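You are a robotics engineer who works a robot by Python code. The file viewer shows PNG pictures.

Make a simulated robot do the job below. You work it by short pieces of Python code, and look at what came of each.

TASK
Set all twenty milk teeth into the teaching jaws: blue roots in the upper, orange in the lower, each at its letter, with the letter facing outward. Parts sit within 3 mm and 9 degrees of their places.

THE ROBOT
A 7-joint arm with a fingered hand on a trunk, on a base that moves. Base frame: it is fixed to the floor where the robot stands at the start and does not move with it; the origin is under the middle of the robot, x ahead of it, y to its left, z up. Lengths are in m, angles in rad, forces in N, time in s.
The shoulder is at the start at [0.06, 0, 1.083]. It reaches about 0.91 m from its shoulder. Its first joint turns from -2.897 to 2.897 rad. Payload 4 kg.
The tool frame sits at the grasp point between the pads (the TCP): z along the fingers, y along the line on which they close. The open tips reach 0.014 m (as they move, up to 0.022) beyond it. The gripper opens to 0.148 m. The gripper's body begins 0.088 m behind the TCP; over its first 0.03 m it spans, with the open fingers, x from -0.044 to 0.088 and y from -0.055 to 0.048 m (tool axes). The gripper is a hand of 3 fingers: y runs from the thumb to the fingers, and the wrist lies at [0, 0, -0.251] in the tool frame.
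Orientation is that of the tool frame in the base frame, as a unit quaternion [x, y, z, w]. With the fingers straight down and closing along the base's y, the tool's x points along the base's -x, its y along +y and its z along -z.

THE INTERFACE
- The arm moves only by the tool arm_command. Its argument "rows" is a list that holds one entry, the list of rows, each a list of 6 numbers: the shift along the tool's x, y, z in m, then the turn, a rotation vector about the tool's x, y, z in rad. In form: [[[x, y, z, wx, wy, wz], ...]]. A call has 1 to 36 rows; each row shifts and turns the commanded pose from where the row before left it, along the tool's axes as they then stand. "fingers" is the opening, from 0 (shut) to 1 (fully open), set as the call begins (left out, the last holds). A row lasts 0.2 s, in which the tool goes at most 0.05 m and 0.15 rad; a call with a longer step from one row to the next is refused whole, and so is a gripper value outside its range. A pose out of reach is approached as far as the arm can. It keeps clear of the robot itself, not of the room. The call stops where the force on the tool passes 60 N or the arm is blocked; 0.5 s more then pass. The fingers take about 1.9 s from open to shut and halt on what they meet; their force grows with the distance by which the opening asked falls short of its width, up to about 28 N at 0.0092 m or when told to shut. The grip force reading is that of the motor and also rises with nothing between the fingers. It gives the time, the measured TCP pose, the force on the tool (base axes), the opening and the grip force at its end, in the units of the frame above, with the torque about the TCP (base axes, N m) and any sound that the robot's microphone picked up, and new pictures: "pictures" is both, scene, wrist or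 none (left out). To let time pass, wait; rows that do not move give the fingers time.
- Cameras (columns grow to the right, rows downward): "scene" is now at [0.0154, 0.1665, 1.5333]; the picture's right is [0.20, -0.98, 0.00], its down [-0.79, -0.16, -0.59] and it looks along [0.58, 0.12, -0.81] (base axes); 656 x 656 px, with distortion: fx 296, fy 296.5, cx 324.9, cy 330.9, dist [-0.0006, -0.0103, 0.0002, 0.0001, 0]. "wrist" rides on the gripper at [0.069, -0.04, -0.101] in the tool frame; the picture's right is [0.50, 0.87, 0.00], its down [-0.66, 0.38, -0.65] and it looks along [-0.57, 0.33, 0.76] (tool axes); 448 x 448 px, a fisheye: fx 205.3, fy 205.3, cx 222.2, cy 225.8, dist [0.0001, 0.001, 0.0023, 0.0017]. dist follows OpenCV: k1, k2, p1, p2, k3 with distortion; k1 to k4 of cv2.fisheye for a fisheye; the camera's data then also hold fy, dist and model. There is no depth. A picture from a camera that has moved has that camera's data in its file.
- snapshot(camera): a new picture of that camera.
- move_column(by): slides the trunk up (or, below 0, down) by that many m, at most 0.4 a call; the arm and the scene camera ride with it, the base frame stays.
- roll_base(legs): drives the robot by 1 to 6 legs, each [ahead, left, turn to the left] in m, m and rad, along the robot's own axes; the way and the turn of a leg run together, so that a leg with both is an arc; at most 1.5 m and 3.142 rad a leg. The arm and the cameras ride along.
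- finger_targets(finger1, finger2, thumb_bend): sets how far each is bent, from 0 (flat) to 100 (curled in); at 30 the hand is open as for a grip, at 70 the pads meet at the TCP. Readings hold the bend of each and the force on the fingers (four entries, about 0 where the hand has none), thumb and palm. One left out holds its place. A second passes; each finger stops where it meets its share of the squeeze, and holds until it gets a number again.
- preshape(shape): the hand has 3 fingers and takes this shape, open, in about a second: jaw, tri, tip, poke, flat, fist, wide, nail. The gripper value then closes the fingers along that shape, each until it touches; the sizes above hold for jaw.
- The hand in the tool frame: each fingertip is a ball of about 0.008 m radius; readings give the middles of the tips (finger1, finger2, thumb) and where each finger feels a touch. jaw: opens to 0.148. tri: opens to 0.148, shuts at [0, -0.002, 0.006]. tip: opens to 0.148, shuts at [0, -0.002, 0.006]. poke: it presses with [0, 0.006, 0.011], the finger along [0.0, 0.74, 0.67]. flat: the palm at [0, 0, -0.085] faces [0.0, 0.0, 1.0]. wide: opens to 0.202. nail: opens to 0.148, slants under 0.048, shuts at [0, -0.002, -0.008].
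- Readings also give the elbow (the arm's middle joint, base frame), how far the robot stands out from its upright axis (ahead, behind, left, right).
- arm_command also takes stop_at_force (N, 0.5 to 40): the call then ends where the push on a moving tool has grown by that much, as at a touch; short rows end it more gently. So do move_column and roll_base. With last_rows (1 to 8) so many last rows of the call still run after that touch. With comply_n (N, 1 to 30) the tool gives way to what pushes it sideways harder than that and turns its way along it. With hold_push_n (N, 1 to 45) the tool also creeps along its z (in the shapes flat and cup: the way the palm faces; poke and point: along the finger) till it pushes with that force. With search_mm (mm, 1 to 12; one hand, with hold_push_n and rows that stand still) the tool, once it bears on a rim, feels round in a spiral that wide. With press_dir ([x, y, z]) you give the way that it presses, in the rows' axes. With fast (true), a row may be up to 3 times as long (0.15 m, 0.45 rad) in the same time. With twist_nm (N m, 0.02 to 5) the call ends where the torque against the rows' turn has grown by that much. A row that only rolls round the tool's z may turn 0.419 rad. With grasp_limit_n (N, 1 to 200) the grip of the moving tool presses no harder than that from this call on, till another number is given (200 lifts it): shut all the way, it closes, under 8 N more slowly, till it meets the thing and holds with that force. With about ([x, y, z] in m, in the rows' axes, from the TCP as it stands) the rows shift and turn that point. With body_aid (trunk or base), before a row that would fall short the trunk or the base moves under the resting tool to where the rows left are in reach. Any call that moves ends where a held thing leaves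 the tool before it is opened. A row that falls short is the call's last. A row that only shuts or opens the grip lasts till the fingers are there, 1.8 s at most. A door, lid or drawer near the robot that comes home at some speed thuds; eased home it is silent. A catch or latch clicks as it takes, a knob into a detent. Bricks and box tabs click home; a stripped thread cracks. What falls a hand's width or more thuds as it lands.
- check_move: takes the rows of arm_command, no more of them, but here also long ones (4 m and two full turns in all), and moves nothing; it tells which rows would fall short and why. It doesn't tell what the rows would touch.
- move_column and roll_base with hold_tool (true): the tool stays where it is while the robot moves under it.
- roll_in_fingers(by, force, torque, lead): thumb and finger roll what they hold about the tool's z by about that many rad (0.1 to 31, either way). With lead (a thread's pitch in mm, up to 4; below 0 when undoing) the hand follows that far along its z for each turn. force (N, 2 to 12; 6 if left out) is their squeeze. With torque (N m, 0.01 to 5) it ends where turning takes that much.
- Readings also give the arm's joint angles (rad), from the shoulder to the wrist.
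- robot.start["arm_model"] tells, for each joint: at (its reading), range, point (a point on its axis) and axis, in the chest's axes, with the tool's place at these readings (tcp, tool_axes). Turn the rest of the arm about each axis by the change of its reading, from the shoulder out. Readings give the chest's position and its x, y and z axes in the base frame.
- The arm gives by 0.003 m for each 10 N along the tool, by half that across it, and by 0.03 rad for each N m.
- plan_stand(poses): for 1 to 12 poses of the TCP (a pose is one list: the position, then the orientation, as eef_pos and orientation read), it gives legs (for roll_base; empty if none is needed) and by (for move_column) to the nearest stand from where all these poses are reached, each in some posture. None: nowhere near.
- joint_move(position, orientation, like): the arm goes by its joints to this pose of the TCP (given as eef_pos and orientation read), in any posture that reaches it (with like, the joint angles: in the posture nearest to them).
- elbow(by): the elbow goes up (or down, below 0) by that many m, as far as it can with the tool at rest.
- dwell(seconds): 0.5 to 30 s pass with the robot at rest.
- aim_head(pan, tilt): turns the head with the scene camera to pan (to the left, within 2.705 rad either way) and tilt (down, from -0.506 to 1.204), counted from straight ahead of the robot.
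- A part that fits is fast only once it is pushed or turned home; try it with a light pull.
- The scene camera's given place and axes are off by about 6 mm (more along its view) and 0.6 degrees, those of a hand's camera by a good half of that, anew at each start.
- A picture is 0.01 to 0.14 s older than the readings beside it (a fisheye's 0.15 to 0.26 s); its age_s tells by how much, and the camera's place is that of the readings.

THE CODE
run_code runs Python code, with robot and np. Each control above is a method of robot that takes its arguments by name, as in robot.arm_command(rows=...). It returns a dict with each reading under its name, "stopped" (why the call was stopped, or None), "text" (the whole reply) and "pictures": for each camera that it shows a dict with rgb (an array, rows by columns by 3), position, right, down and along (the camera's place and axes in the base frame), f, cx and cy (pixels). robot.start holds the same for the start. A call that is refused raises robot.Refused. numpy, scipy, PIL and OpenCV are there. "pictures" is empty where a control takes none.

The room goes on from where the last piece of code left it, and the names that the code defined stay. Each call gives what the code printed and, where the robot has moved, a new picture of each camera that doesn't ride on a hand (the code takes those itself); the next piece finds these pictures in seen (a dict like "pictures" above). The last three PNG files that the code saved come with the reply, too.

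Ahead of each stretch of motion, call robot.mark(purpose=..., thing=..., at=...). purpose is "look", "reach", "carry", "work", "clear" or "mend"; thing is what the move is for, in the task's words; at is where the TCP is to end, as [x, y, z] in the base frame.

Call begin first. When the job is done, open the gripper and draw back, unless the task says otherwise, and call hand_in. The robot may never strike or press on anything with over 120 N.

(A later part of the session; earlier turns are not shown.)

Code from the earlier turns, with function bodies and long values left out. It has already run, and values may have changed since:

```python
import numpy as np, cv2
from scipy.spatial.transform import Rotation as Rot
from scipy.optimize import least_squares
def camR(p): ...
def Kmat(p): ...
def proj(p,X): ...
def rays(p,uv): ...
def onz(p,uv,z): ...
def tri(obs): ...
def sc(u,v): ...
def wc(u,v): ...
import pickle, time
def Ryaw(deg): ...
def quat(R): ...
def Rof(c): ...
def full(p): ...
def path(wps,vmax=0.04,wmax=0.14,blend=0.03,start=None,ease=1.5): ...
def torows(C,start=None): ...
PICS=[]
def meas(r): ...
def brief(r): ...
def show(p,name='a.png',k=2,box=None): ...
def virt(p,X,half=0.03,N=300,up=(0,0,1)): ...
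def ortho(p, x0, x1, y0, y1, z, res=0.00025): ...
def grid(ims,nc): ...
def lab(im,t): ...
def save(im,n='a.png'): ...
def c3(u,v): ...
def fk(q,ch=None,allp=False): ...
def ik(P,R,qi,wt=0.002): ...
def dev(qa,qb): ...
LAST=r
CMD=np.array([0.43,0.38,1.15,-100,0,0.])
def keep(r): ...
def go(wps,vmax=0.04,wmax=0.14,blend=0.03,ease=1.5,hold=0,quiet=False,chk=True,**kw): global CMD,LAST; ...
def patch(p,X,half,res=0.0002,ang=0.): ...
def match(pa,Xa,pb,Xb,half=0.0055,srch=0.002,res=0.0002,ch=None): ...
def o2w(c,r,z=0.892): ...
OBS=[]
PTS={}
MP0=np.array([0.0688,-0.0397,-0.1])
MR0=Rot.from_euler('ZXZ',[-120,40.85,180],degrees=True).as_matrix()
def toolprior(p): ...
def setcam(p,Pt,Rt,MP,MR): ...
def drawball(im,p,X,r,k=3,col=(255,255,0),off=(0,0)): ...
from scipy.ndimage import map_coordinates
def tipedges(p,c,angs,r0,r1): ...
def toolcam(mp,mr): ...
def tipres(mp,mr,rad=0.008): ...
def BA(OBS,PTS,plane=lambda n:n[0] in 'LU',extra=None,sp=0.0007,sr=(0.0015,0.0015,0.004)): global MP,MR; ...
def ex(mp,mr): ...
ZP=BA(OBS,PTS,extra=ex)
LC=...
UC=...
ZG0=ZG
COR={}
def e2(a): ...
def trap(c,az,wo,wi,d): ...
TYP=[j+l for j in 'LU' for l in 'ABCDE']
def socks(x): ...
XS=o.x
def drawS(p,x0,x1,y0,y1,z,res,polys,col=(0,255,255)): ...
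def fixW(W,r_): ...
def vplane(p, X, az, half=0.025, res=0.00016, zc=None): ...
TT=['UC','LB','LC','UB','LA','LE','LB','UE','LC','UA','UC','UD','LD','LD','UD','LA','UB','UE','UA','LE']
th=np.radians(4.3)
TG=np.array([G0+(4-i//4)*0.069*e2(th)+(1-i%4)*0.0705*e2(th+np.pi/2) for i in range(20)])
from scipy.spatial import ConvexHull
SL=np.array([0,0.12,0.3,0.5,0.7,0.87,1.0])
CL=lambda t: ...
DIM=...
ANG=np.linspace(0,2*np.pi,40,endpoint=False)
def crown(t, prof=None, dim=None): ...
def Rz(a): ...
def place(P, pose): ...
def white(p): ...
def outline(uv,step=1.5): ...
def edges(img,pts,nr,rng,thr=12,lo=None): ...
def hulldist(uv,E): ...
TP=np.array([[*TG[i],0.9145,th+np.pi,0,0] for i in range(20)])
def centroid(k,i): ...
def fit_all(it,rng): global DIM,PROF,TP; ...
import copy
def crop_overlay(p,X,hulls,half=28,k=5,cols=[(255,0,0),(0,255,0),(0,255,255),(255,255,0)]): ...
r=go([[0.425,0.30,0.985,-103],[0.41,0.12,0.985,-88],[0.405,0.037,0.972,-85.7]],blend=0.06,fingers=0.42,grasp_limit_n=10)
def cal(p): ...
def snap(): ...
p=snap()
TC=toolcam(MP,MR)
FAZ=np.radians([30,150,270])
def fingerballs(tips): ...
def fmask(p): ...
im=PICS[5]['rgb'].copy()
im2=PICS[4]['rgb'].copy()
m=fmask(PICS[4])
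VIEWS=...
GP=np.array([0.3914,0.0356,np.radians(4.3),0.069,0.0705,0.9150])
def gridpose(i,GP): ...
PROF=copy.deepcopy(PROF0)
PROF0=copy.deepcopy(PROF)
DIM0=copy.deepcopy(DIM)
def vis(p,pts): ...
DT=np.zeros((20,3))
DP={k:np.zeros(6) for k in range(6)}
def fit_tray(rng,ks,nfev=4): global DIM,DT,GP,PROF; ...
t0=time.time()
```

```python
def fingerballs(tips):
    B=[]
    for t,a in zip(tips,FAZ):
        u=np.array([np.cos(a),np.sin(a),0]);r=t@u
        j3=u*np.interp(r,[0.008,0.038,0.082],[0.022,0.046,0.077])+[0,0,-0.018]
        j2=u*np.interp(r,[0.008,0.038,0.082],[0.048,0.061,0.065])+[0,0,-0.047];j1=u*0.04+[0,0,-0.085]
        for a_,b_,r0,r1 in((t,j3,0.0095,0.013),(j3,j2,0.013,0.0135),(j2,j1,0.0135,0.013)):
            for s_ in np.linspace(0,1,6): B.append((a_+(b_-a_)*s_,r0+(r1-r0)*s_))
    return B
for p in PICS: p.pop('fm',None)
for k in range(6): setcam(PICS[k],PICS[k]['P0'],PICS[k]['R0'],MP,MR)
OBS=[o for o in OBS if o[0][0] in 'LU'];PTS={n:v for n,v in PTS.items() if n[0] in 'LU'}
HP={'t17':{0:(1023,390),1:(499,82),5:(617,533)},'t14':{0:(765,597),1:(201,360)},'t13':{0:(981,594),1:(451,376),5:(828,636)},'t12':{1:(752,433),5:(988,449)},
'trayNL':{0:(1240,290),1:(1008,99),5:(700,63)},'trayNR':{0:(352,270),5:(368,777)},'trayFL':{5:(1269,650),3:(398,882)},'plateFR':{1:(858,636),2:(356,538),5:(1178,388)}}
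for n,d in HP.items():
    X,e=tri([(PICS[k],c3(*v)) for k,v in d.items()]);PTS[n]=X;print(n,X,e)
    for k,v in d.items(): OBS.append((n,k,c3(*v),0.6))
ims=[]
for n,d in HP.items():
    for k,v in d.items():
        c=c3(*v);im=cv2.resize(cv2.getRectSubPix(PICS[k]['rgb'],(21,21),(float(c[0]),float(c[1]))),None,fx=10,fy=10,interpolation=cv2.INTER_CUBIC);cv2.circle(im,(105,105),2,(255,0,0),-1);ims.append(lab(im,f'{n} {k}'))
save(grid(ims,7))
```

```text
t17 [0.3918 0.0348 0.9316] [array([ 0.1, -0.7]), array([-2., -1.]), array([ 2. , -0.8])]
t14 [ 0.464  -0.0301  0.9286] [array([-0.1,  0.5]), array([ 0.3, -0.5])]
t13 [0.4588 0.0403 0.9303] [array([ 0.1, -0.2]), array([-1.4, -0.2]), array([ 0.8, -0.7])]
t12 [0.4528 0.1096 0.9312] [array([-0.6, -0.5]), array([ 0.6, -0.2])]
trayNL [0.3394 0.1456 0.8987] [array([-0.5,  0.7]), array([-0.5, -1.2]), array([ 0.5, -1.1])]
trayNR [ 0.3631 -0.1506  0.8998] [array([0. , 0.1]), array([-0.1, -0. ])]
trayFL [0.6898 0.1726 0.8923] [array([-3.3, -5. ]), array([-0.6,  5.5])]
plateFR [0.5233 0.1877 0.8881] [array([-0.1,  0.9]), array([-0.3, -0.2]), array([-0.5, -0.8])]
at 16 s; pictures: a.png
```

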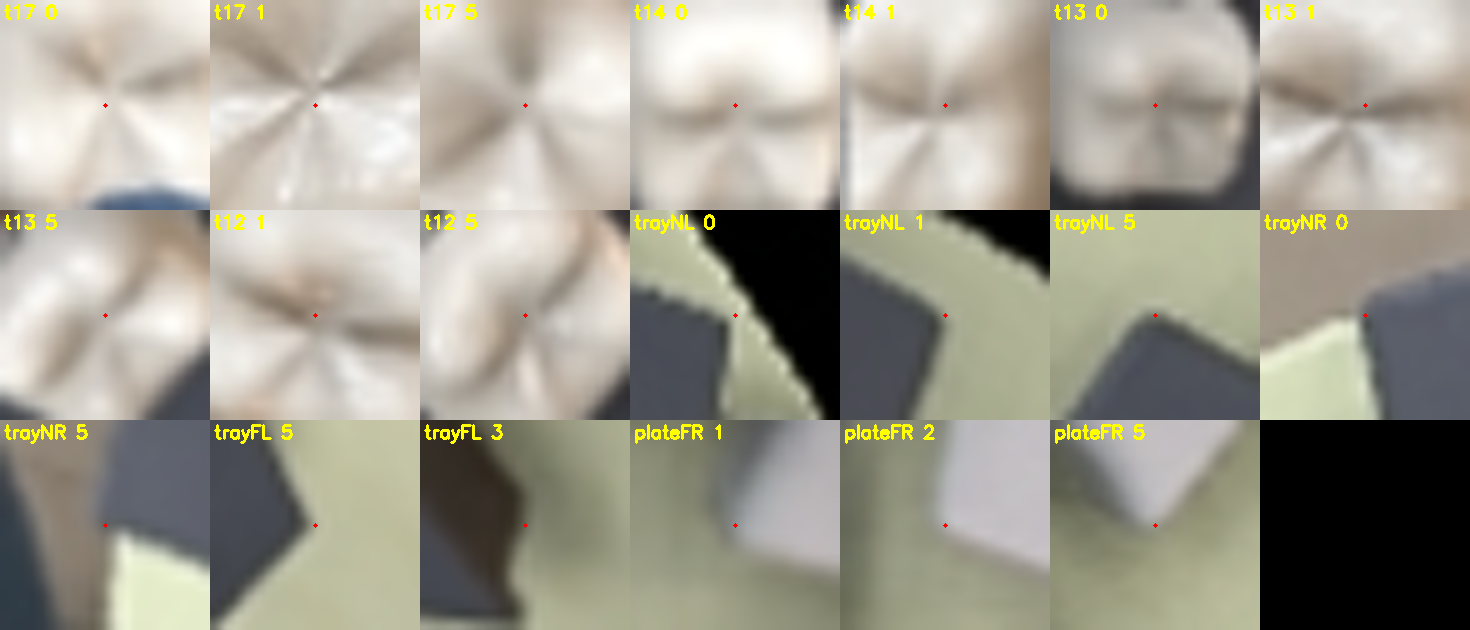

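```python
OFF={('t17',0):(.6,-.8),('t17',1):(0,-1.3),('t17',5):(0,0),('t14',0):(.2,1),('t14',1):(-1.3,1.3),('t13',0):(.3,.8),('t13',1):(-1.7,1.4),('t13',5):(0,.3),('t12',1):(0,1.3),('t12',5):(.3,.8),('trayNL',0):(-.5,.3),('trayNL',1):(-.1,-.2),('trayNL',5):(-.6,-.6),('trayNR',0):(-.4,-1),('trayNR',5):(-.8,0),('plateFR',1):(-.6,2),('plateFR',2):(-.9,.3),('plateFR',5):(-.5,1)}
OBS=[o for o in OBS if o[0][0] in 'LU'];PTS.pop('trayFL')
for (n,k),d in OFF.items(): OBS.append((n,k,c3(*HP[n][k])+d,0.45))
MPa,MRa=MP.copy(),MR.copy()
from scipy.sparse import lil_matrix
PROF=copy.deepcopy(PROF0);DIM=copy.deepcopy(DIM0);GP=np.array([0.3914,0.0356,np.radians(4.3),0.069,0.0705,0.9160])
MX=np.r_[MP-MP0,Rot.from_matrix(MR0.T@MR).as_rotvec()]
for k in range(6):
    Pt,Rt=toolprior(PICS[k]);DP[k]=np.r_[PICS[k]['P0']-Pt,Rot.from_matrix(PICS[k]['R0']@Rt.T).as_rotvec()]
def joint(rng,ks,nit=3,sp=0.0008):
    global GP,PROF,DIM,MP,MR,MX,ZP
    ED=[];names=list(PTS);pri={k:toolprior(PICS[k]) for k in ks}
    for k,i in VIEWS:
        p=PICS[k];uv=proj(p,place(crown(TT[i]),gridpose(i,GP)));pts,nr=outline(uv,2.);E_,ok=edges(white(p),pts,nr,rng,thr=14);ED.append(E_[ok&vis(p,pts)&vis(p,pts+2*nr)])
    o1=109+6*len(ks)
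    def un(x):
        pr={cl:dict(w=x[22*j:22*j+7],f=x[22*j+7:22*j+14],b=x[22*j+14:22*j+21] if cl!='M' else x[22*j+7:22*j+14],n=x[22*j+21]) for j,cl in enumerate('ICM')}
        dm={t:x[66+3*j:69+3*j] for j,t in enumerate(TYP)};gp=x[96:102];dp={k:x[109+6*j:115+6*j] for j,k in enumerate(ks)};return pr,dm,gp,dp,x[102:108],x[108],x[o1:].reshape(-1,3)
    def f(x):
        pr,dm,gp,dp,mx,zp,X=un(x);res=[];mp=MP0+mx[:3];mr=MR0@Rot.from_rotvec(mx[3:]).as_matrix()
        for j,cl in enumerate('ICM'): q=PROF0[cl];res+=[(x[22*j:22*j+21]-np.r_[q['w'],q['f'],q['b']])/0.04,[(x[22*j+21]-q['n'])/0.3]]
        res+=[(x[66:96]-np.ravel([DIM0[t] for t in TYP]))/3,mx[:3]/0.003,mx[3:]/0.006,ex(mp,mr)]
        for k in ks:
            setcam(PICS[k],pri[k][0]+dp[k][:3],Rot.from_rotvec(dp[k][3:]).as_matrix()@pri[k][1],mp,mr);res.append(dp[k]/np.array([sp]*3+[2e-3,2e-3,5e-3]))
        for n,k,uv,sg in OBS: res.append((proj(PICS[k],X[names.index(n)])[0]-uv)/sg)
        res.append(np.array([(X[i,2]-zp)/0.00005 for i,n in enumerate(names) if n[0] in 'LU']))
        cr={t:crown(t,pr,dm) for t in TYP}
        for (k,i),E_ in zip(VIEWS,ED):
            if len(E_): e=hulldist(proj(PICS[k],place(cr[TT[i]],gridpose(i,gp))),E_)/0.8;res.append(np.sign(e)*np.sqrt(2*(np.sqrt(1+e*e)-1)))
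        return np.concatenate(res)
    x=np.r_[np.concatenate([np.r_[PROF[c]['w'],PROF[c]['f'],PROF[c]['b'],PROF[c]['n']] for c in 'ICM']),np.ravel([DIM[t] for t in TYP]),GP,MX,ZP,np.ravel([DP[k] for k in ks]),np.ravel([PTS[n] for n in names])]
    st=np.r_[np.full(66,1e-3),np.full(30,1e-2),np.full(len(x)-96,1e-5)]
    for it in range(nit):
        r0=f(x);J=np.array([(f(x+st[j]*np.eye(len(x))[j])-r0) for j in range(len(x))]).T
        dx=-np.linalg.solve(J.T@J+1e-9*np.eye(len(x)),J.T@r0)*st
        for a in (1,.5,.25,.1):
            if (f(x+a*dx)**2).sum()<(r0**2).sum(): x=x+a*dx;break
    r0=f(x);PROF,DIM,GP,dp,MX,ZP,X=un(x);DP.update(dp);MP=MP0+MX[:3];MR=MR0@Rot.from_rotvec(MX[3:]).as_matrix()
    for n,v in zip(names,X): PTS[n]=v
    print('chi2',(r0**2).sum().round(1),len(r0))
t0=time.time()
for rg in (4,3,2): joint(rg,range(6),2)
print(time.time()-t0,GP,np.degrees(GP[2]),'mount',MX[:3]*1e3,np.degrees(MX[3:]),'ZP',ZP);print(PROF);print({t:np.round(v,1) for t,v in DIM.items()})
for k in DP: print(k,(DP[k][:3]*1e3).round(2),np.degrees(DP[k][3:]).round(2))
print([(n,k,(proj(PICS[k],PTS[n])[0]-uv).round(1).tolist()) for n,k,uv,sg in OBS if np.abs(proj(PICS[k],PTS[n])[0]-uv).max()>2*sg])
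print({n:v for n,v in PTS.items() if n[0] not in 'LU'})
save(grid([lab(crop_overlay(PICS[k],gridpose(i,GP)[:3]+[0,0,0.006],[place(crown(TT[i]),gridpose(i,GP))],24,4),f'{k}:{i}') for k,i in VIEWS],8))
```

```text
chi2 358.8 1699
chi2 257.3 1694
chi2 222.9 1685
58.640146255493164 [0.3906 0.035  0.0729 0.0679 0.0701 0.9195] 4.176421437930629 mount [-2.694   0.1636  3.0023] [0.0079 0.3888 0.2137] ZP 0.8906206554003335
{'I': {'w': array([0.6714, 0.7709, 0.8678, 0.9572, 0.9702, 0.9899, 0.9552]), 'f': array([0.7694, 0.9088, 0.96  , 0.9337, 0.8888, 0.8251, 0.7247]), 'b': array([ 0.8013,  0.9258,  1.0002,  0.821 ,  0.3748, -0.0272, -0.3425]), 'n': np.float64(3.120411497931391)}, 'C': {'w': array([0.6767, 0.8304, 0.9292, 0.9896, 0.844 , 0.4899, 0.0827]), 'f': array([0.7916, 0.9371, 0.9932, 0.9476, 0.7596, 0.5014, 0.2506]), 'b': array([ 0.8007,  0.9494,  0.9986,  0.8551,  0.5294,  0.1973, -0.0836]), 'n': np.float64(2.429924817688859)}, 'M': {'w': array([0.7641, 0.9182, 0.9766, 0.9743, 0.9591, 0.9025, 0.7057]), 'f': array([0.7789, 0.9368, 0.9736, 0.9791, 0.9595, 0.8918, 0.6831]), 'b': array([0.7789, 0.9368, 0.9736, 0.9791, 0.9595, 0.8918, 0.6831]), 'n': np.float64(3.3576947948669793)}}
{'LA': array([12.6, 13.8, 16.5]), 'LB': array([15.2, 13.8, 19.4]), 'LC': array([16.4, 16.9, 21.8]), 'LD': array([22.5, 20.3, 15.7]), 'LE': array([29.5, 25.5, 16.8]), 'UA': array([20.2, 16. , 20.3]), 'UB': array([16.2, 14.9, 18. ]), 'UC': array([20.4, 19.8, 22.7]), 'UD': array([21.1, 24.1, 15.9]), 'UE': array([26.6, 29.5, 16.3])}
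0 [0.14 0.21 0.14] [-0.09 -0.05 -0.03]
1 [-0.42 -0.8   0.78] [ 0.2   0.05 -0.46]
2 [0.21 0.29 0.18] [-0.11 -0.03 -0.2 ]
3 [ 0.52  0.28 -0.44] [ 0.13 -0.04  0.18]
4 [-0.56 -0.08 -0.13] [ 0.02 -0.01  0.59]
5 [ 0.5   0.42 -0.33] [ 0.02  0.11 -0.05]
[]
{'t17': array([0.3906, 0.0352, 0.9328]), 't14': array([ 0.463 , -0.0303,  0.9318]), 't13': array([0.4585, 0.04  , 0.9316]), 't12': array([0.4533, 0.1098, 0.9311]), 'trayNL': array([0.3387, 0.1461, 0.8982]), 'trayNR': array([ 0.3613, -0.1513,  0.8994]), 'plateFR': array([0.524 , 0.1869, 0.8886])}
at 16 s; pictures: a.png
```

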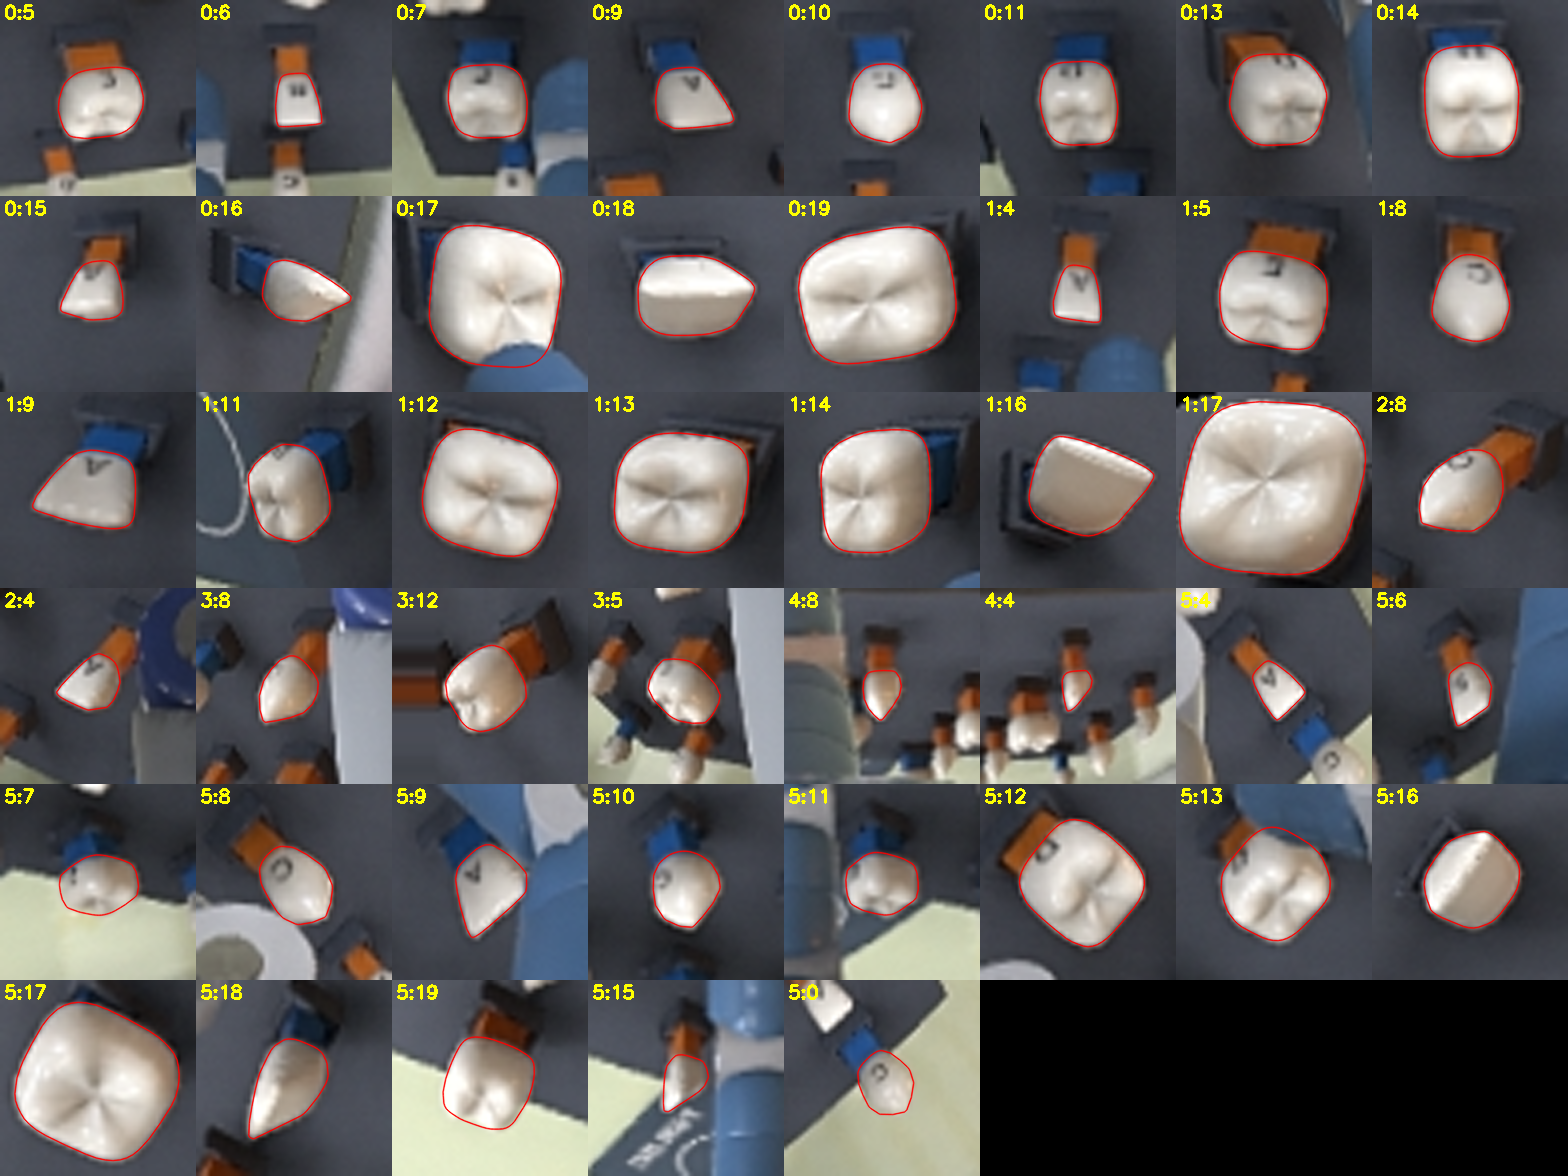

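```python
TC=toolcam(MP,MR);ZG=ZP+0.0177
for p in PICS: p.pop('fm',None)
# the socket corners were picked with the earlier calibration: keep their pixels
for D,k,x1,y1 in((LC,2,0.48,0.34),(UC,4,0.47,0.50)):
    old=dict(PICS[k]);setcam(old,PICS[k]['P0'],PICS[k]['R0'],MPa,MRa)
    for n,c in D.items():
        X=np.array([[x1-r_*1e-4,y1-c_*1e-4,ZG0] for c_,r_ in c]);COR[n]=onz(PICS[k],proj(old,X),ZG)[:,:2]
o=least_squares(lambda x:np.concatenate([(trap(**S_)-COR[n]).ravel() for n,S_ in socks(x).items()])*1e3,XS);XS=o.x;SK=socks(XS);print(o.fun.std(),np.degrees(XS[0]),{n:S_['c'] for n,S_ in SK.items() if n[1] in 'AE'})
HULL={t:ConvexHull(crown(t)) for t in TYP}
def surf(t):
    P=crown(t).reshape(7,-1,3);out=[]
    for k in range(6):
        for a in np.linspace(0,1,8,endpoint=False):
            Q=P[k]*(1-a)+P[k+1]*a
            for b in np.linspace(0,1,4,endpoint=False): out.append(Q*(1-b)+np.roll(Q,1,0)*b)
    return np.vstack(out+[P[-1]])
SURF={t:surf(t) for t in TYP}
def sdist(t,X):
    eq=HULL[t].equations;m=(eq[:,:3]@X+eq[:,3]).max()
    return m if m<0.001 else np.linalg.norm(SURF[t]-X,axis=1).min()
from scipy.optimize import brentq
def graspgeo(t,side,rp,h):
    # side=+1: single finger on the letter side; pair on the other. returns TCP's x in the tooth frame and the single finger's radius
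    xp=brentq(lambda x:sdist(t,np.array([-side*x,rp*0.866,h]))-0.008,0.0,0.04);xs=brentq(lambda x:sdist(t,np.array([side*x,0,h]))-0.008,0.002,0.04)
    xt=-side*(xp-rp/2);return xt,xs-side*xt
bend=lambda r:30+(0.082-r)/0.074*40
for t in TYP: print(t,[np.round(np.array(graspgeo(t,sd,rp,0.0095))*1e3,1).tolist() for sd,rp in((1,.009),(1,.012),(1,.015),(-1,.009))])
def yawof(R): return np.degrees(np.arctan2(R[1,1],R[0,1]))-90
def wrap(a): return (a+180)%360-180
def tocmd(p,P,yaw):
    # command that puts the true tool at P,yaw, from the offset seen in picture p
    return [*(p['cmd'][:3]+np.array(P)-p['P']),p['cmd'][3]+wrap(yaw-yawof(p['R']))]
p=PICS[5];print(p['P']-p['cmd'][:3],yawof(p['R']),p['R'][:,2])
i=17;g=gridpose(i,GP);xt,rs=graspgeo('UE',1,0.014,0.0095);print(xt,rs)
tgt=tocmd(p,[*(g[:2]+xt*e2(g[3])),g[2]+0.0095+0.006],np.degrees(g[3])-270);print(tgt)
robot.mark(purpose='reach',thing='upper E milk tooth (blue root)',at=tgt[:3])
r=go([tgt],vmax=0.02,stop_at_force=5)
p=snap();show(p,'a.png',5,(112,110,332,330))
```

```text
0.23755240679588951 4.157866701709266 {'LAl': array([0.3841, 0.2676]), 'LAr': array([0.3851, 0.2534]), 'LEl': array([0.4447, 0.3173]), 'LEr': array([0.4522, 0.213 ]), 'UAl': array([0.3725, 0.4366]), 'UAr': array([0.3741, 0.4149]), 'UEl': array([0.4419, 0.485 ]), 'UEr': array([0.4497, 0.377 ])}
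LA [[-7.5, 21.9], [-4.1, 18.4], [1.4, 12.9], [8.3, 22.1]]
LB [[-8.3, 22.7], [-5.2, 19.6], [-0.9, 15.3], [8.8, 22.9]]
LC [[-9.7, 25.8], [-6.5, 22.6], [-2.3, 18.4], [10.0, 25.9]]
LD [[-12.7, 30.5], [-10.3, 28.2], [-7.4, 25.2], [12.7, 30.5]]
LE [[-15.5, 36.0], [-13.5, 33.9], [-11.1, 31.5], [15.5, 36.0]]
UA [[-9.9, 25.4], [-7.2, 22.7], [-3.9, 19.4], [10.2, 25.5]]
UB [[-8.7, 23.6], [-5.7, 20.6], [-1.7, 16.6], [9.3, 23.8]]
UC [[-11.5, 29.1], [-8.6, 26.3], [-5.0, 22.7], [11.8, 29.2]]
UD [[-14.4, 34.1], [-11.9, 31.6], [-8.6, 28.3], [14.4, 34.1]]
UE [[-17.3, 39.7], [-15.0, 37.4], [-12.3, 34.7], [17.3, 39.7]]
[-0.0004 -0.0002  0.0008] -85.59757168856328 [ 0.0002  0.0002 -1.    ]
-0.013284081757557818 0.0356341159505949
[np.float64(0.4041660080580445), np.float64(0.03616489337656611), np.float64(0.9342469926315146), np.float64(-85.9260068735061)]
t 17.5 cmd [  0.4042   0.0362   0.9342 -85.926 ] err mm [-0.1  0.6  0.9] deg [-0.1  0.1  0.2] F [0.4, 0.2, 0.7] w 0.0625 gf 0.1 j7 -0.246 stop None
at 18 s; pictures: scene, a.png
```

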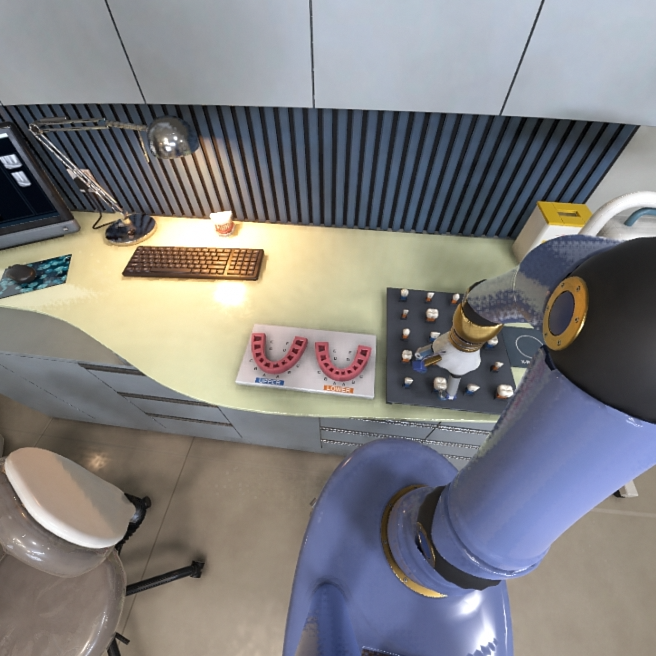

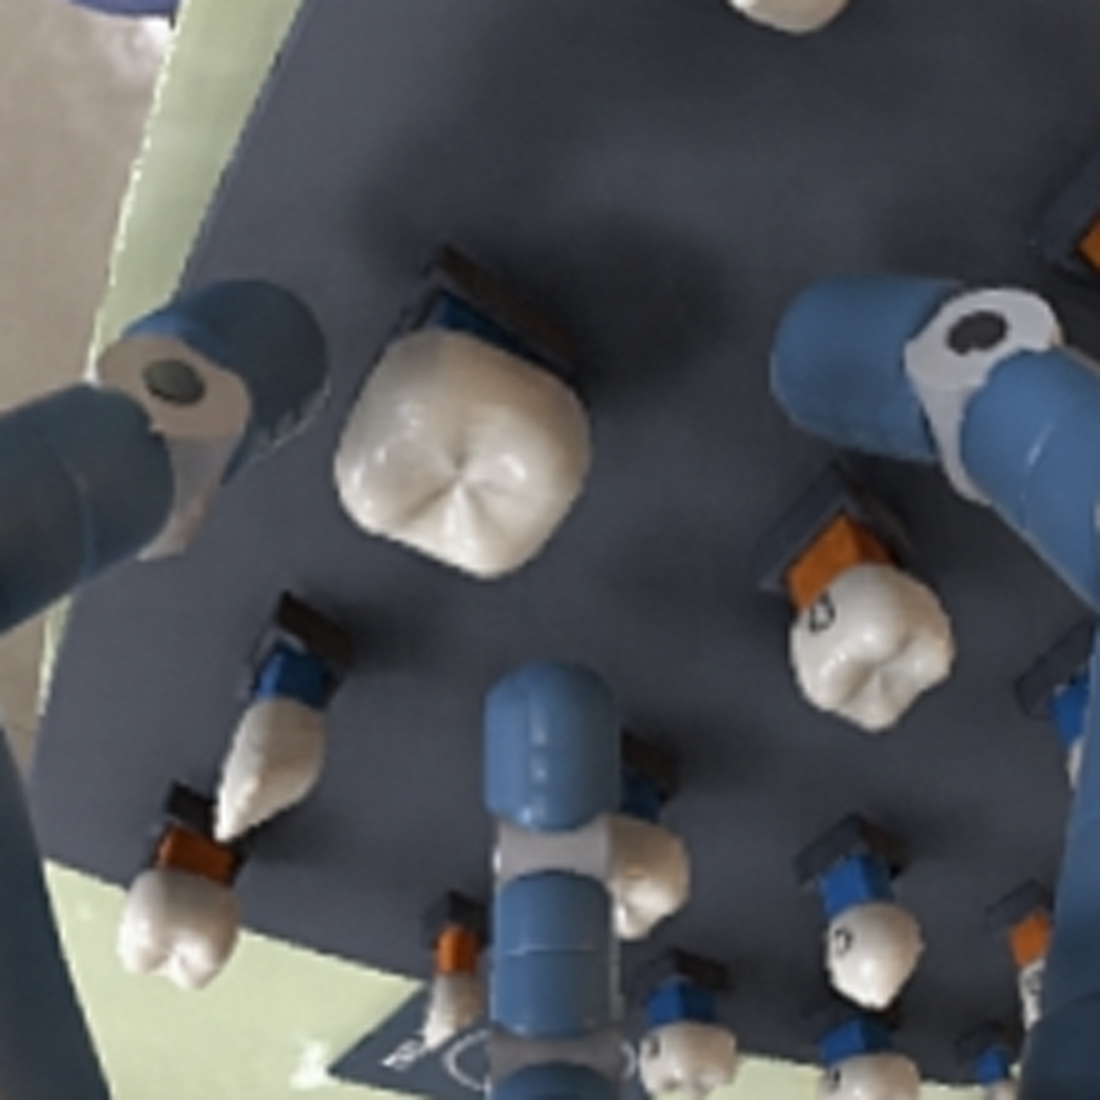

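```python
def ft(f1,f2,tb):
    global LAST
    r=robot.finger_targets(finger1=float(f1),finger2=float(f2),thumb_bend=float(tb));LAST=r
    T=np.array(r['fingertips']);print('t',r['time'],'r',(np.hypot(T[:,0],T[:,1])*1e3).round(1),'z',(T[:,2]*1e3).round(1),'ff',r['finger forces'],'gf',r['grasp_force'],'F',r['contact_force'],r['stopped']);return r
robot.mark(purpose='reach',thing='upper E milk tooth (blue root)',at=CMD[:3].tolist())
r=ft(bend(0.018),bend(0.018),bend(0.0383));p=snap();a=cv2.resize(p['rgb'][130:290,140:300],None,fx=4.5,fy=4.5,interpolation=cv2.INTER_CUBIC)
r=ft(70,70,bend(0.027));print(r['text']);p=snap();b=cv2.resize(p['rgb'][130:290,140:300],None,fx=4.5,fy=4.5,interpolation=cv2.INTER_CUBIC)
save(np.hstack([a,b]))
```

```text
t 18.8 r [26.3 25.9 39.2] z [7.3 7.2 6.3] ff [0.1, 0.0, 0.0, 0.0, 0.0, 0.0] gf 0.0 F [-0.1, -0.3, 0.2] None
t 20.1 r [15.7 17.7 27.7] z [9.8 8.8 6.2] ff [1.7, 1.7, 0.0, 0.1, 3.8, 0.0] gf 3.7 F [-1.9, 0.1, 1.0] None
time: 20.1
eef_pos: [0.4034, 0.036, 0.9352]
orientation: [0.68, 0.733, -0.001, 0.001]
contact_force: [-1.9, 0.1, 1.0]
mean force: [-0.67, -0.13, 0.44]
wrist_torque: [0.01, -0.01, -0.01]
width: 0.0245
grasp_force: 3.7
shape: fingers
bend: [65.0, 64.0, 60.0]
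finger forces: [1.7, 1.7, 0.0, 0.1, 3.8, 0.0]
fingertips: [[0.0139, 0.0074, 0.0098], [-0.0151, 0.0092, 0.0088], [0.0005, -0.0277, 0.0062]]
touch: [[0.0101, 0.0024, 0.0079], [-0.0112, 0.0041, 0.0074], [-0.0001, -0.022, 0.0067]]
joint angles: [-0.426, 0.124, -0.525, 2.349, 0.094, 0.686, -0.244]
elbow: [0.1704, 0.0732, 1.4168]
trunk travel left (down, up): [-0.518, 0.072]
robot x, y, heading: [0.0366, 0.0581, 0.0]
stands out: [0.415, 0.324, 0.339, 0.307]
chest position: [0.04, 0.0602, 1.0832]
chest axes: [[1.0, 0.0, 0.0001], [0.0, 1.0, -0.0001], [-0.0001, 0.0001, 1.0]]
head pan, tilt: [0.204, 0.935]
at 20 s; pictures: scene, a.png
```

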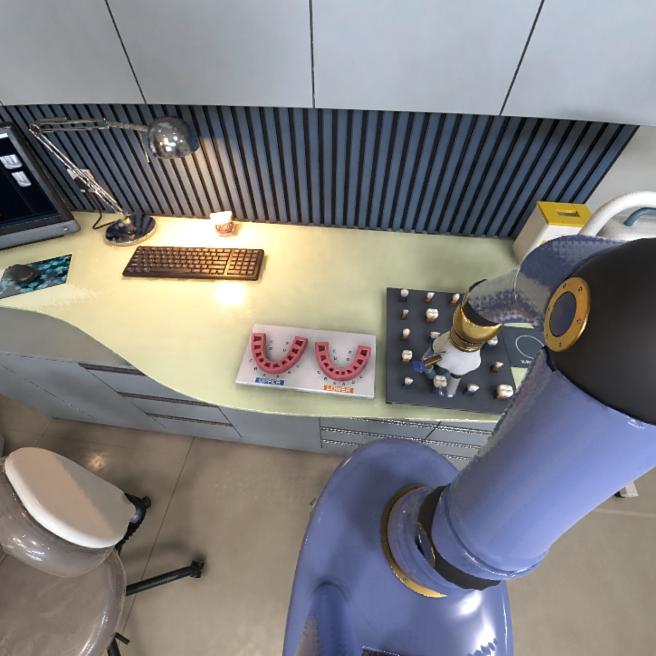

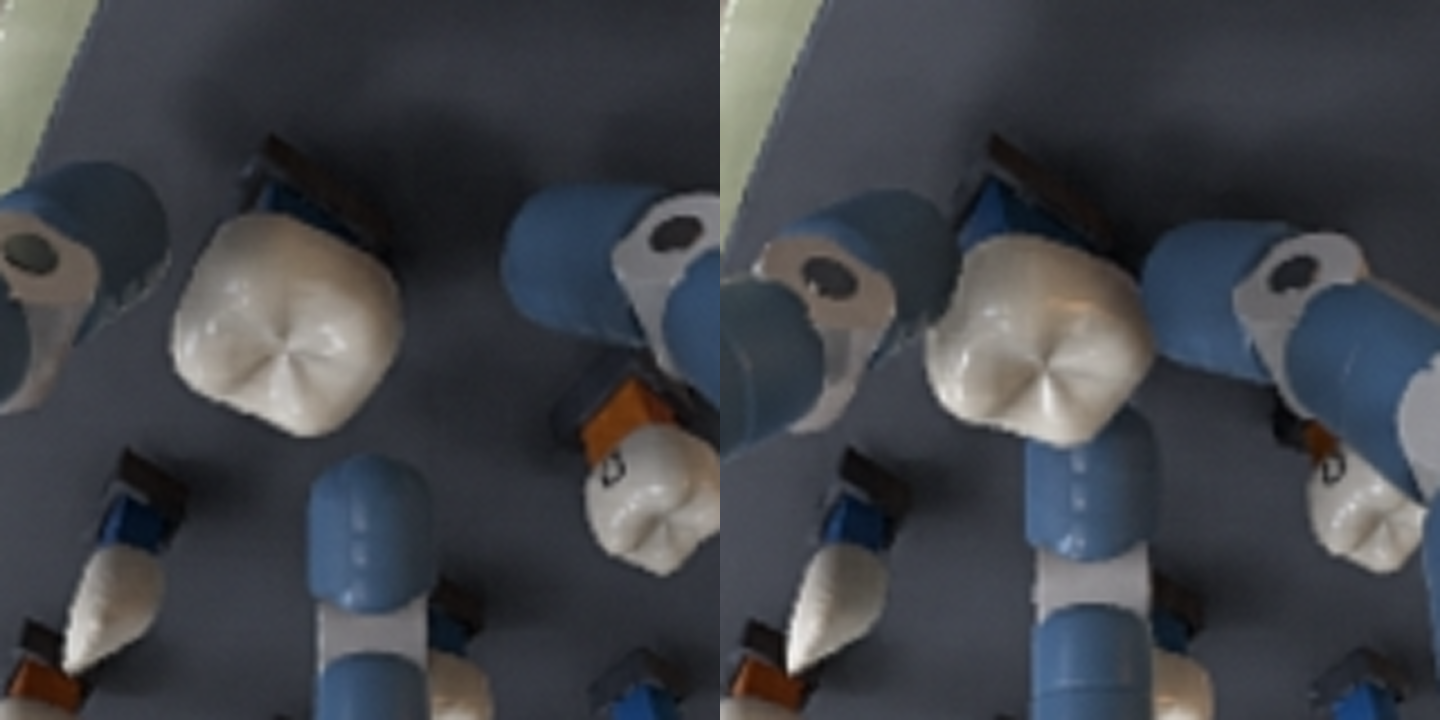

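```python
def rob(e): return np.sign(e)*np.sqrt(2*(np.sqrt(1+e*e)-1))
ONTRAY=set(range(20))
def loc_tray(p,skip=(),sp=0.001,verbose=True):
    P0_,R0_=p['P'].copy(),p['R'].copy();x=np.zeros(6)
    ids=[i for i in ONTRAY if i not in skip and np.linalg.norm(gridpose(i,GP)[:3]-p['position'])<0.27 and np.linalg.norm(proj(p,gridpose(i,GP)[:3])[0]-224)<205]
    W_={i:place(crown(TT[i]),gridpose(i,GP)) for i in ids}
    def setp(x): setcam(p,P0_+x[:3],Rot.from_rotvec(x[3:]).as_matrix()@R0_,MP,MR)
    for rg in (4,2.5,2):
        ED={}
        for i in ids:
            pts,nr=outline(proj(p,W_[i]),1.5);E_,ok=edges(white(p),pts,nr,rg,thr=12);E_=E_[ok&vis(p,pts)&vis(p,pts+2*nr)]
            if len(E_)>8: ED[i]=E_
        def f(x):
            setp(x);return np.concatenate([x/np.array([sp]*3+[2e-3,2e-3,6e-3])]+[rob(hulldist(proj(p,W_[i]),E_)/0.8) for i,E_ in ED.items()])
        o=least_squares(f,x,x_scale=1e-3,max_nfev=10);x=o.x;setp(x)
    if verbose: print('loc_tray n',len(ED),'rms px',(o.fun[6:].std()*0.8).round(2),'d',(x[:3]*1e3).round(1),np.degrees(x[3:]).round(2),'P-cmd',((p['P']-p['cmd'][:3])*1e3).round(1),round(wrap(yawof(p['R'])-p['cmd'][3]),2))
    return x
def fit_crown(p,t,pose,sig=(2e-3,2e-3,1e-3,.05,.1,.1),rngs=(6,4,2.5,2)):
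    C=crown(t);x=np.array(pose,float)
    for rg in rngs:
        pts,nr=outline(proj(p,place(C,x)),1.2);E_,ok=edges(white(p),pts,nr,rg,thr=10);E_=E_[ok&vis(p,pts)]
        o=least_squares(lambda x:np.r_[(x-pose)/np.array(sig),rob(hulldist(proj(p,place(C,x)),E_)/0.6)],x,x_scale=1e-3,max_nfev=12);x=o.x
    return x,o.fun[6:].std()*0.6,len(E_)
for k in (6,7,8): loc_tray(PICS[k],skip=(17,) if k==8 else ())
p=PICS[8];g=gridpose(17,GP);x,e,n=fit_crown(p,'UE',g+[0.004,0,0,0,0,0.17],sig=(3e-3,3e-3,1e-3,.05,.2,.1));print((x-g)[:3]*1e3,np.degrees((x-g)[3:]),e,n)
a=crop_overlay(p,x[:3],[place(crown('UE'),x),place(crown('UE'),g)],60,6);q=PICS[6];b=crop_overlay(q,x[:3],[place(crown('UE'),g)],60,6)
off=np.round(proj(p,x[:3])[0]).astype(int)-60
for t in p['tips']: drawball(a,p,p['P']+p['R']@t,0.008,k=6,off=off)
off=np.round(proj(q,x[:3])[0]).astype(int)-60
for t in q['tips']: drawball(b,q,q['P']+q['R']@t,0.008,k=6,off=off)
save(np.hstack([a,b]))
```

```text
loc_tray n 11 rms px 0.33 d [-0.4 -0.4  1.6] [-0.2   0.09 -0.12] P-cmd [-0.4 -0.2  1.7] 0.2
loc_tray n 11 rms px 0.32 d [ 0.3 -0.2 -0.2] [-0.22  0.14 -0.14] P-cmd [-0. -0.  0.] 0.19
loc_tray n 10 rms px 0.33 d [-0.3  0.2 -0.3] [-0.11  0.1  -0.09] P-cmd [-0.5 -0.1  0.6] 0.2
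[2.5968 0.2792 0.9614] [ 0.0821  0.5959 13.8472] 0.17722234657881583 58
at 20 s; pictures: a.png
```

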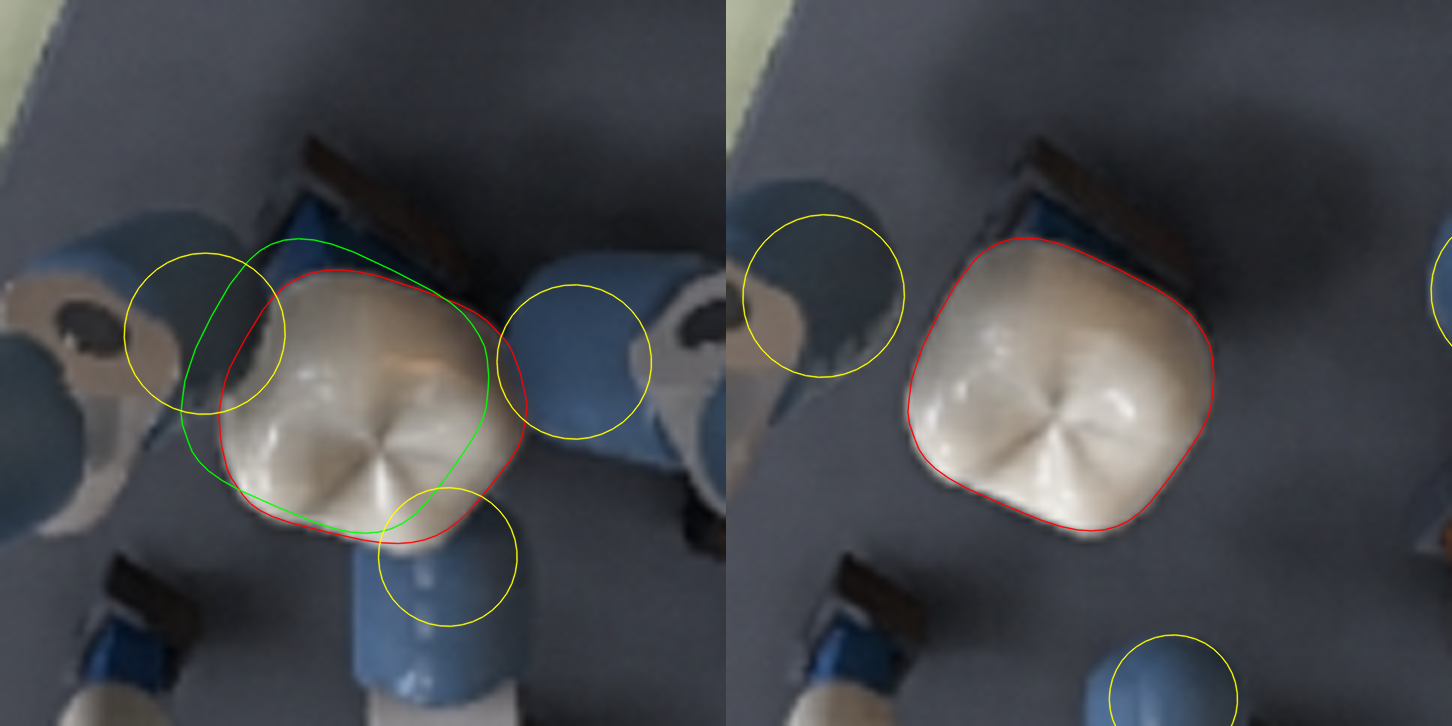

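```python
def cr(p,k=4.5): return cv2.resize(p['rgb'][130:290,140:300],None,fx=k,fy=k,interpolation=cv2.INTER_CUBIC)
robot.mark(purpose='mend',thing='upper E milk tooth (blue root)',at=CMD[:3].tolist())
r=ft(bend(0.014),bend(0.014),bend(0.0365));print(r.get('touch'),r['bend']);p=snap();loc_tray(p,skip=(17,))
x,e,n=fit_crown(p,'UE',g+[0.001,0,0,0,0,0.06],sig=(3e-3,3e-3,1e-3,.05,.2,.2));print((x-g)[:3]*1e3,np.degrees((x-g)[3:]),e,n)
save(np.hstack([crop_overlay(p,x[:3],[place(crown('UE'),x),place(crown('UE'),g)],60,6)]))
```

```text
t 21.1 r [15.9 16.5 37.4] z [5.9 5.8 5.7] ff [0.0, 0.1, 0.0, 0.1, 0.1, 0.0] gf 0.0 F [0.2, -0.3, 0.2] None
None [65.0, 66.0, 54.0]
loc_tray n 10 rms px 0.33 d [ 0.  -0.4  0.1] [-0.08  0.06 -0.07] P-cmd [-0.1 -0.   0.1] 0.2
[-0.4898  0.2661  0.2147] [ 1.0385  1.5527 -1.4074] 0.281644031000154 103
at 21 s; pictures: scene, a.png
```

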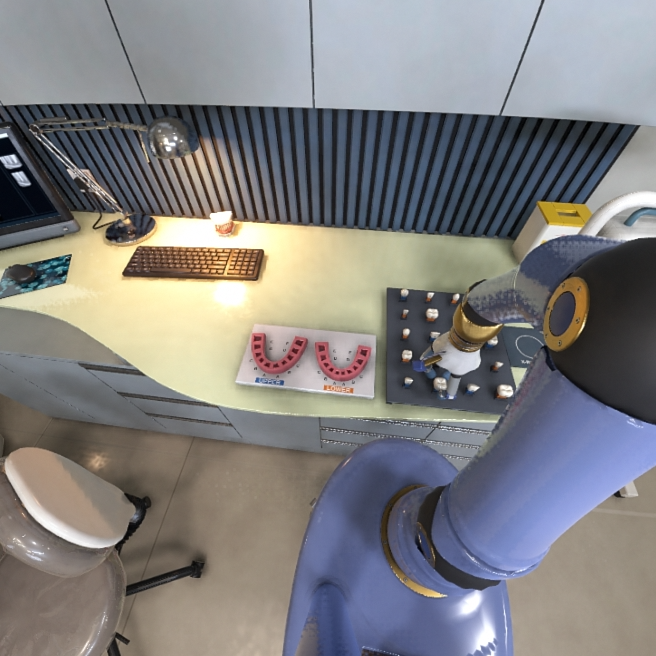

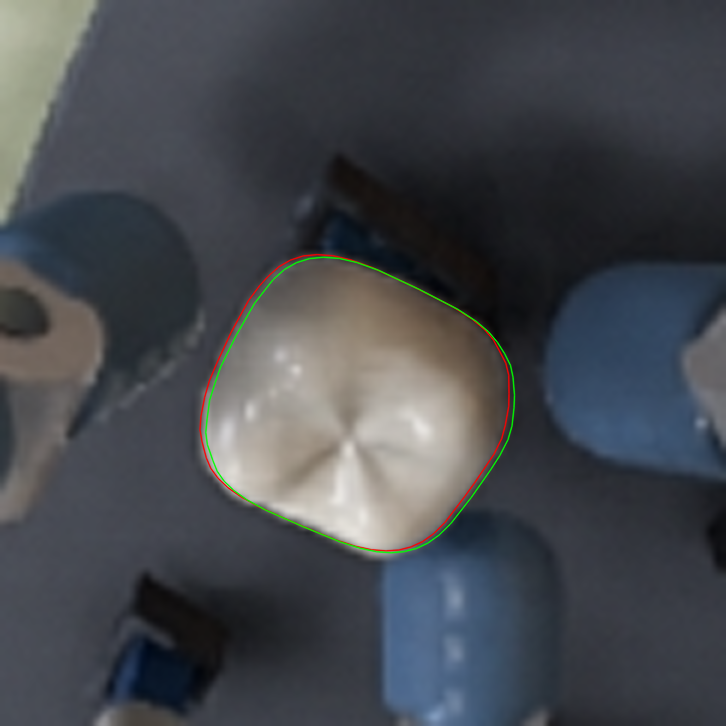

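```python
robot.mark(purpose='reach',thing='upper E milk tooth (blue root)',at=CMD[:3].tolist())
r=ft(72,72,bend(0.028));print(r.get('touch'),r['bend']);p=snap();loc_tray(p,skip=(17,))
x,e,n=fit_crown(p,'UE',g,sig=(3e-3,3e-3,1e-3,.05,.2,.2));print((x-g)[:3]*1e3,np.degrees((x-g)[3:]),e,n)
save(np.hstack([crop_overlay(p,x[:3],[place(crown('UE'),x),place(crown('UE'),g)],60,6)]))
```

```text
t 22.1 r [13.4 13.9 29.5] z [6.3 6.9 7. ] ff [3.4, 3.5, 0.1, 0.0, 7.9, 0.0] gf 7.0 F [-2.6, -0.5, 2.6] None
[[0.0074, 0.0031, 0.0073], [-0.0095, 0.0019, 0.0075], [0.0004, -0.0246, 0.0071]] [67.0, 66.0, 59.0]
loc_tray n 10 rms px 0.33 d [-0.1 -0.1 -0. ] [-0.12  0.09 -0.07] P-cmd [-0.7 -0.1  0.8] 0.22
[1.0578 0.0688 0.2227] [1.7534 1.0584 2.0662] 0.23762130977964604 60
at 22 s; pictures: scene, a.png
```

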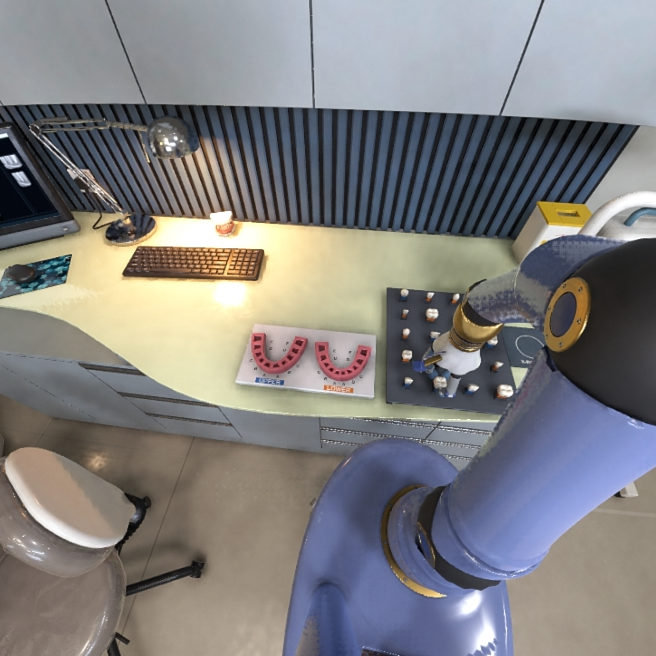

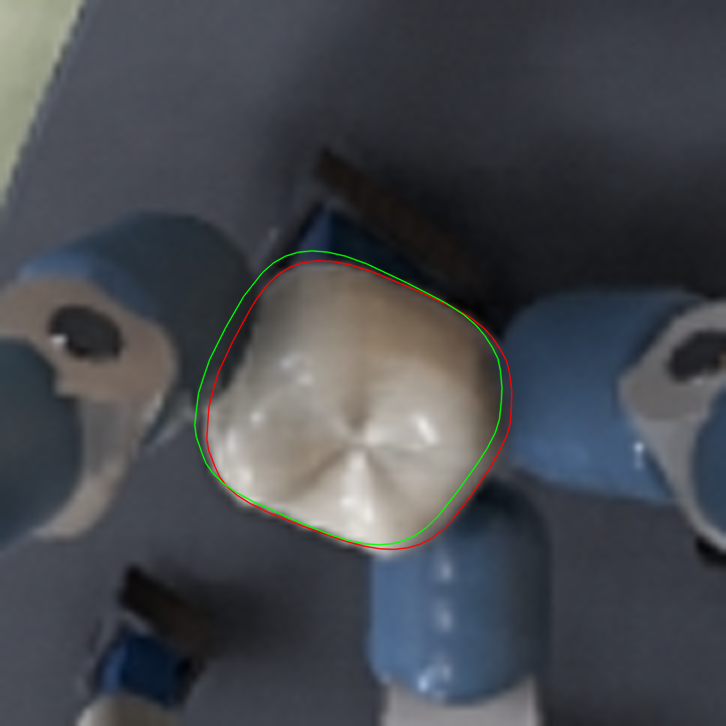

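```python
robot.mark(purpose='carry',thing='upper E milk tooth (blue root)',at=[CMD[0],CMD[1],0.985])
def fing(r):
    T=np.array(r['fingertips']);print('  r',(np.hypot(T[:,0],T[:,1])*1e3).round(1),'z',(T[:,2]*1e3).round(1),'ff',r['finger forces'],'touch',r.get('touch'))
ONTRAY.discard(17)
r=go([[CMD[0],CMD[1],0.985,CMD[3]]],vmax=0.02);fing(r)
p=snap();loc_tray(p)
g2=g.copy();g2[2]+=0.051
x,e,n=fit_crown(p,'UE',g2,sig=(3e-3,3e-3,1e-3,.05,.2,.2));print((x-g2)[:3]*1e3,np.degrees((x-g2)[3:]),e,n)
save(np.hstack([crop_overlay(p,x[:3],[place(crown('UE'),x),place(crown('UE'),g2)],60,6),crop_overlay(p,x[:3],[],60,6)]))
```

```text
t 23.5 cmd [  0.4042   0.0362   0.985  -85.926 ] err mm [-1.1 -0.7  0.5] deg [-0.2 -0.   0.2] F [0.2, 0.0, -0.3] w 0.0241 gf 7.1 j7 -0.15 stop None
  r [14.  13.4 29.2] z [7.1 8.2 6.3] ff [4.0, 4.4, 0.0, 0.1, 7.0, 0.0] touch [[0.0062, 0.0033, 0.0075], [-0.009, 0.0027, 0.0084], [0.0007, -0.0238, 0.0072]]
loc_tray n 7 rms px 0.25 d [ 0.5  0.1 -1.6] [-0.08  0.08  0.  ] P-cmd [-0.1 -0.6 -1.7] 0.23
[ 2.4675  1.6633 -0.6301] [-1.1375  7.6823  4.1264] 0.19958873135546726 62
at 23 s; pictures: scene, a.png
```

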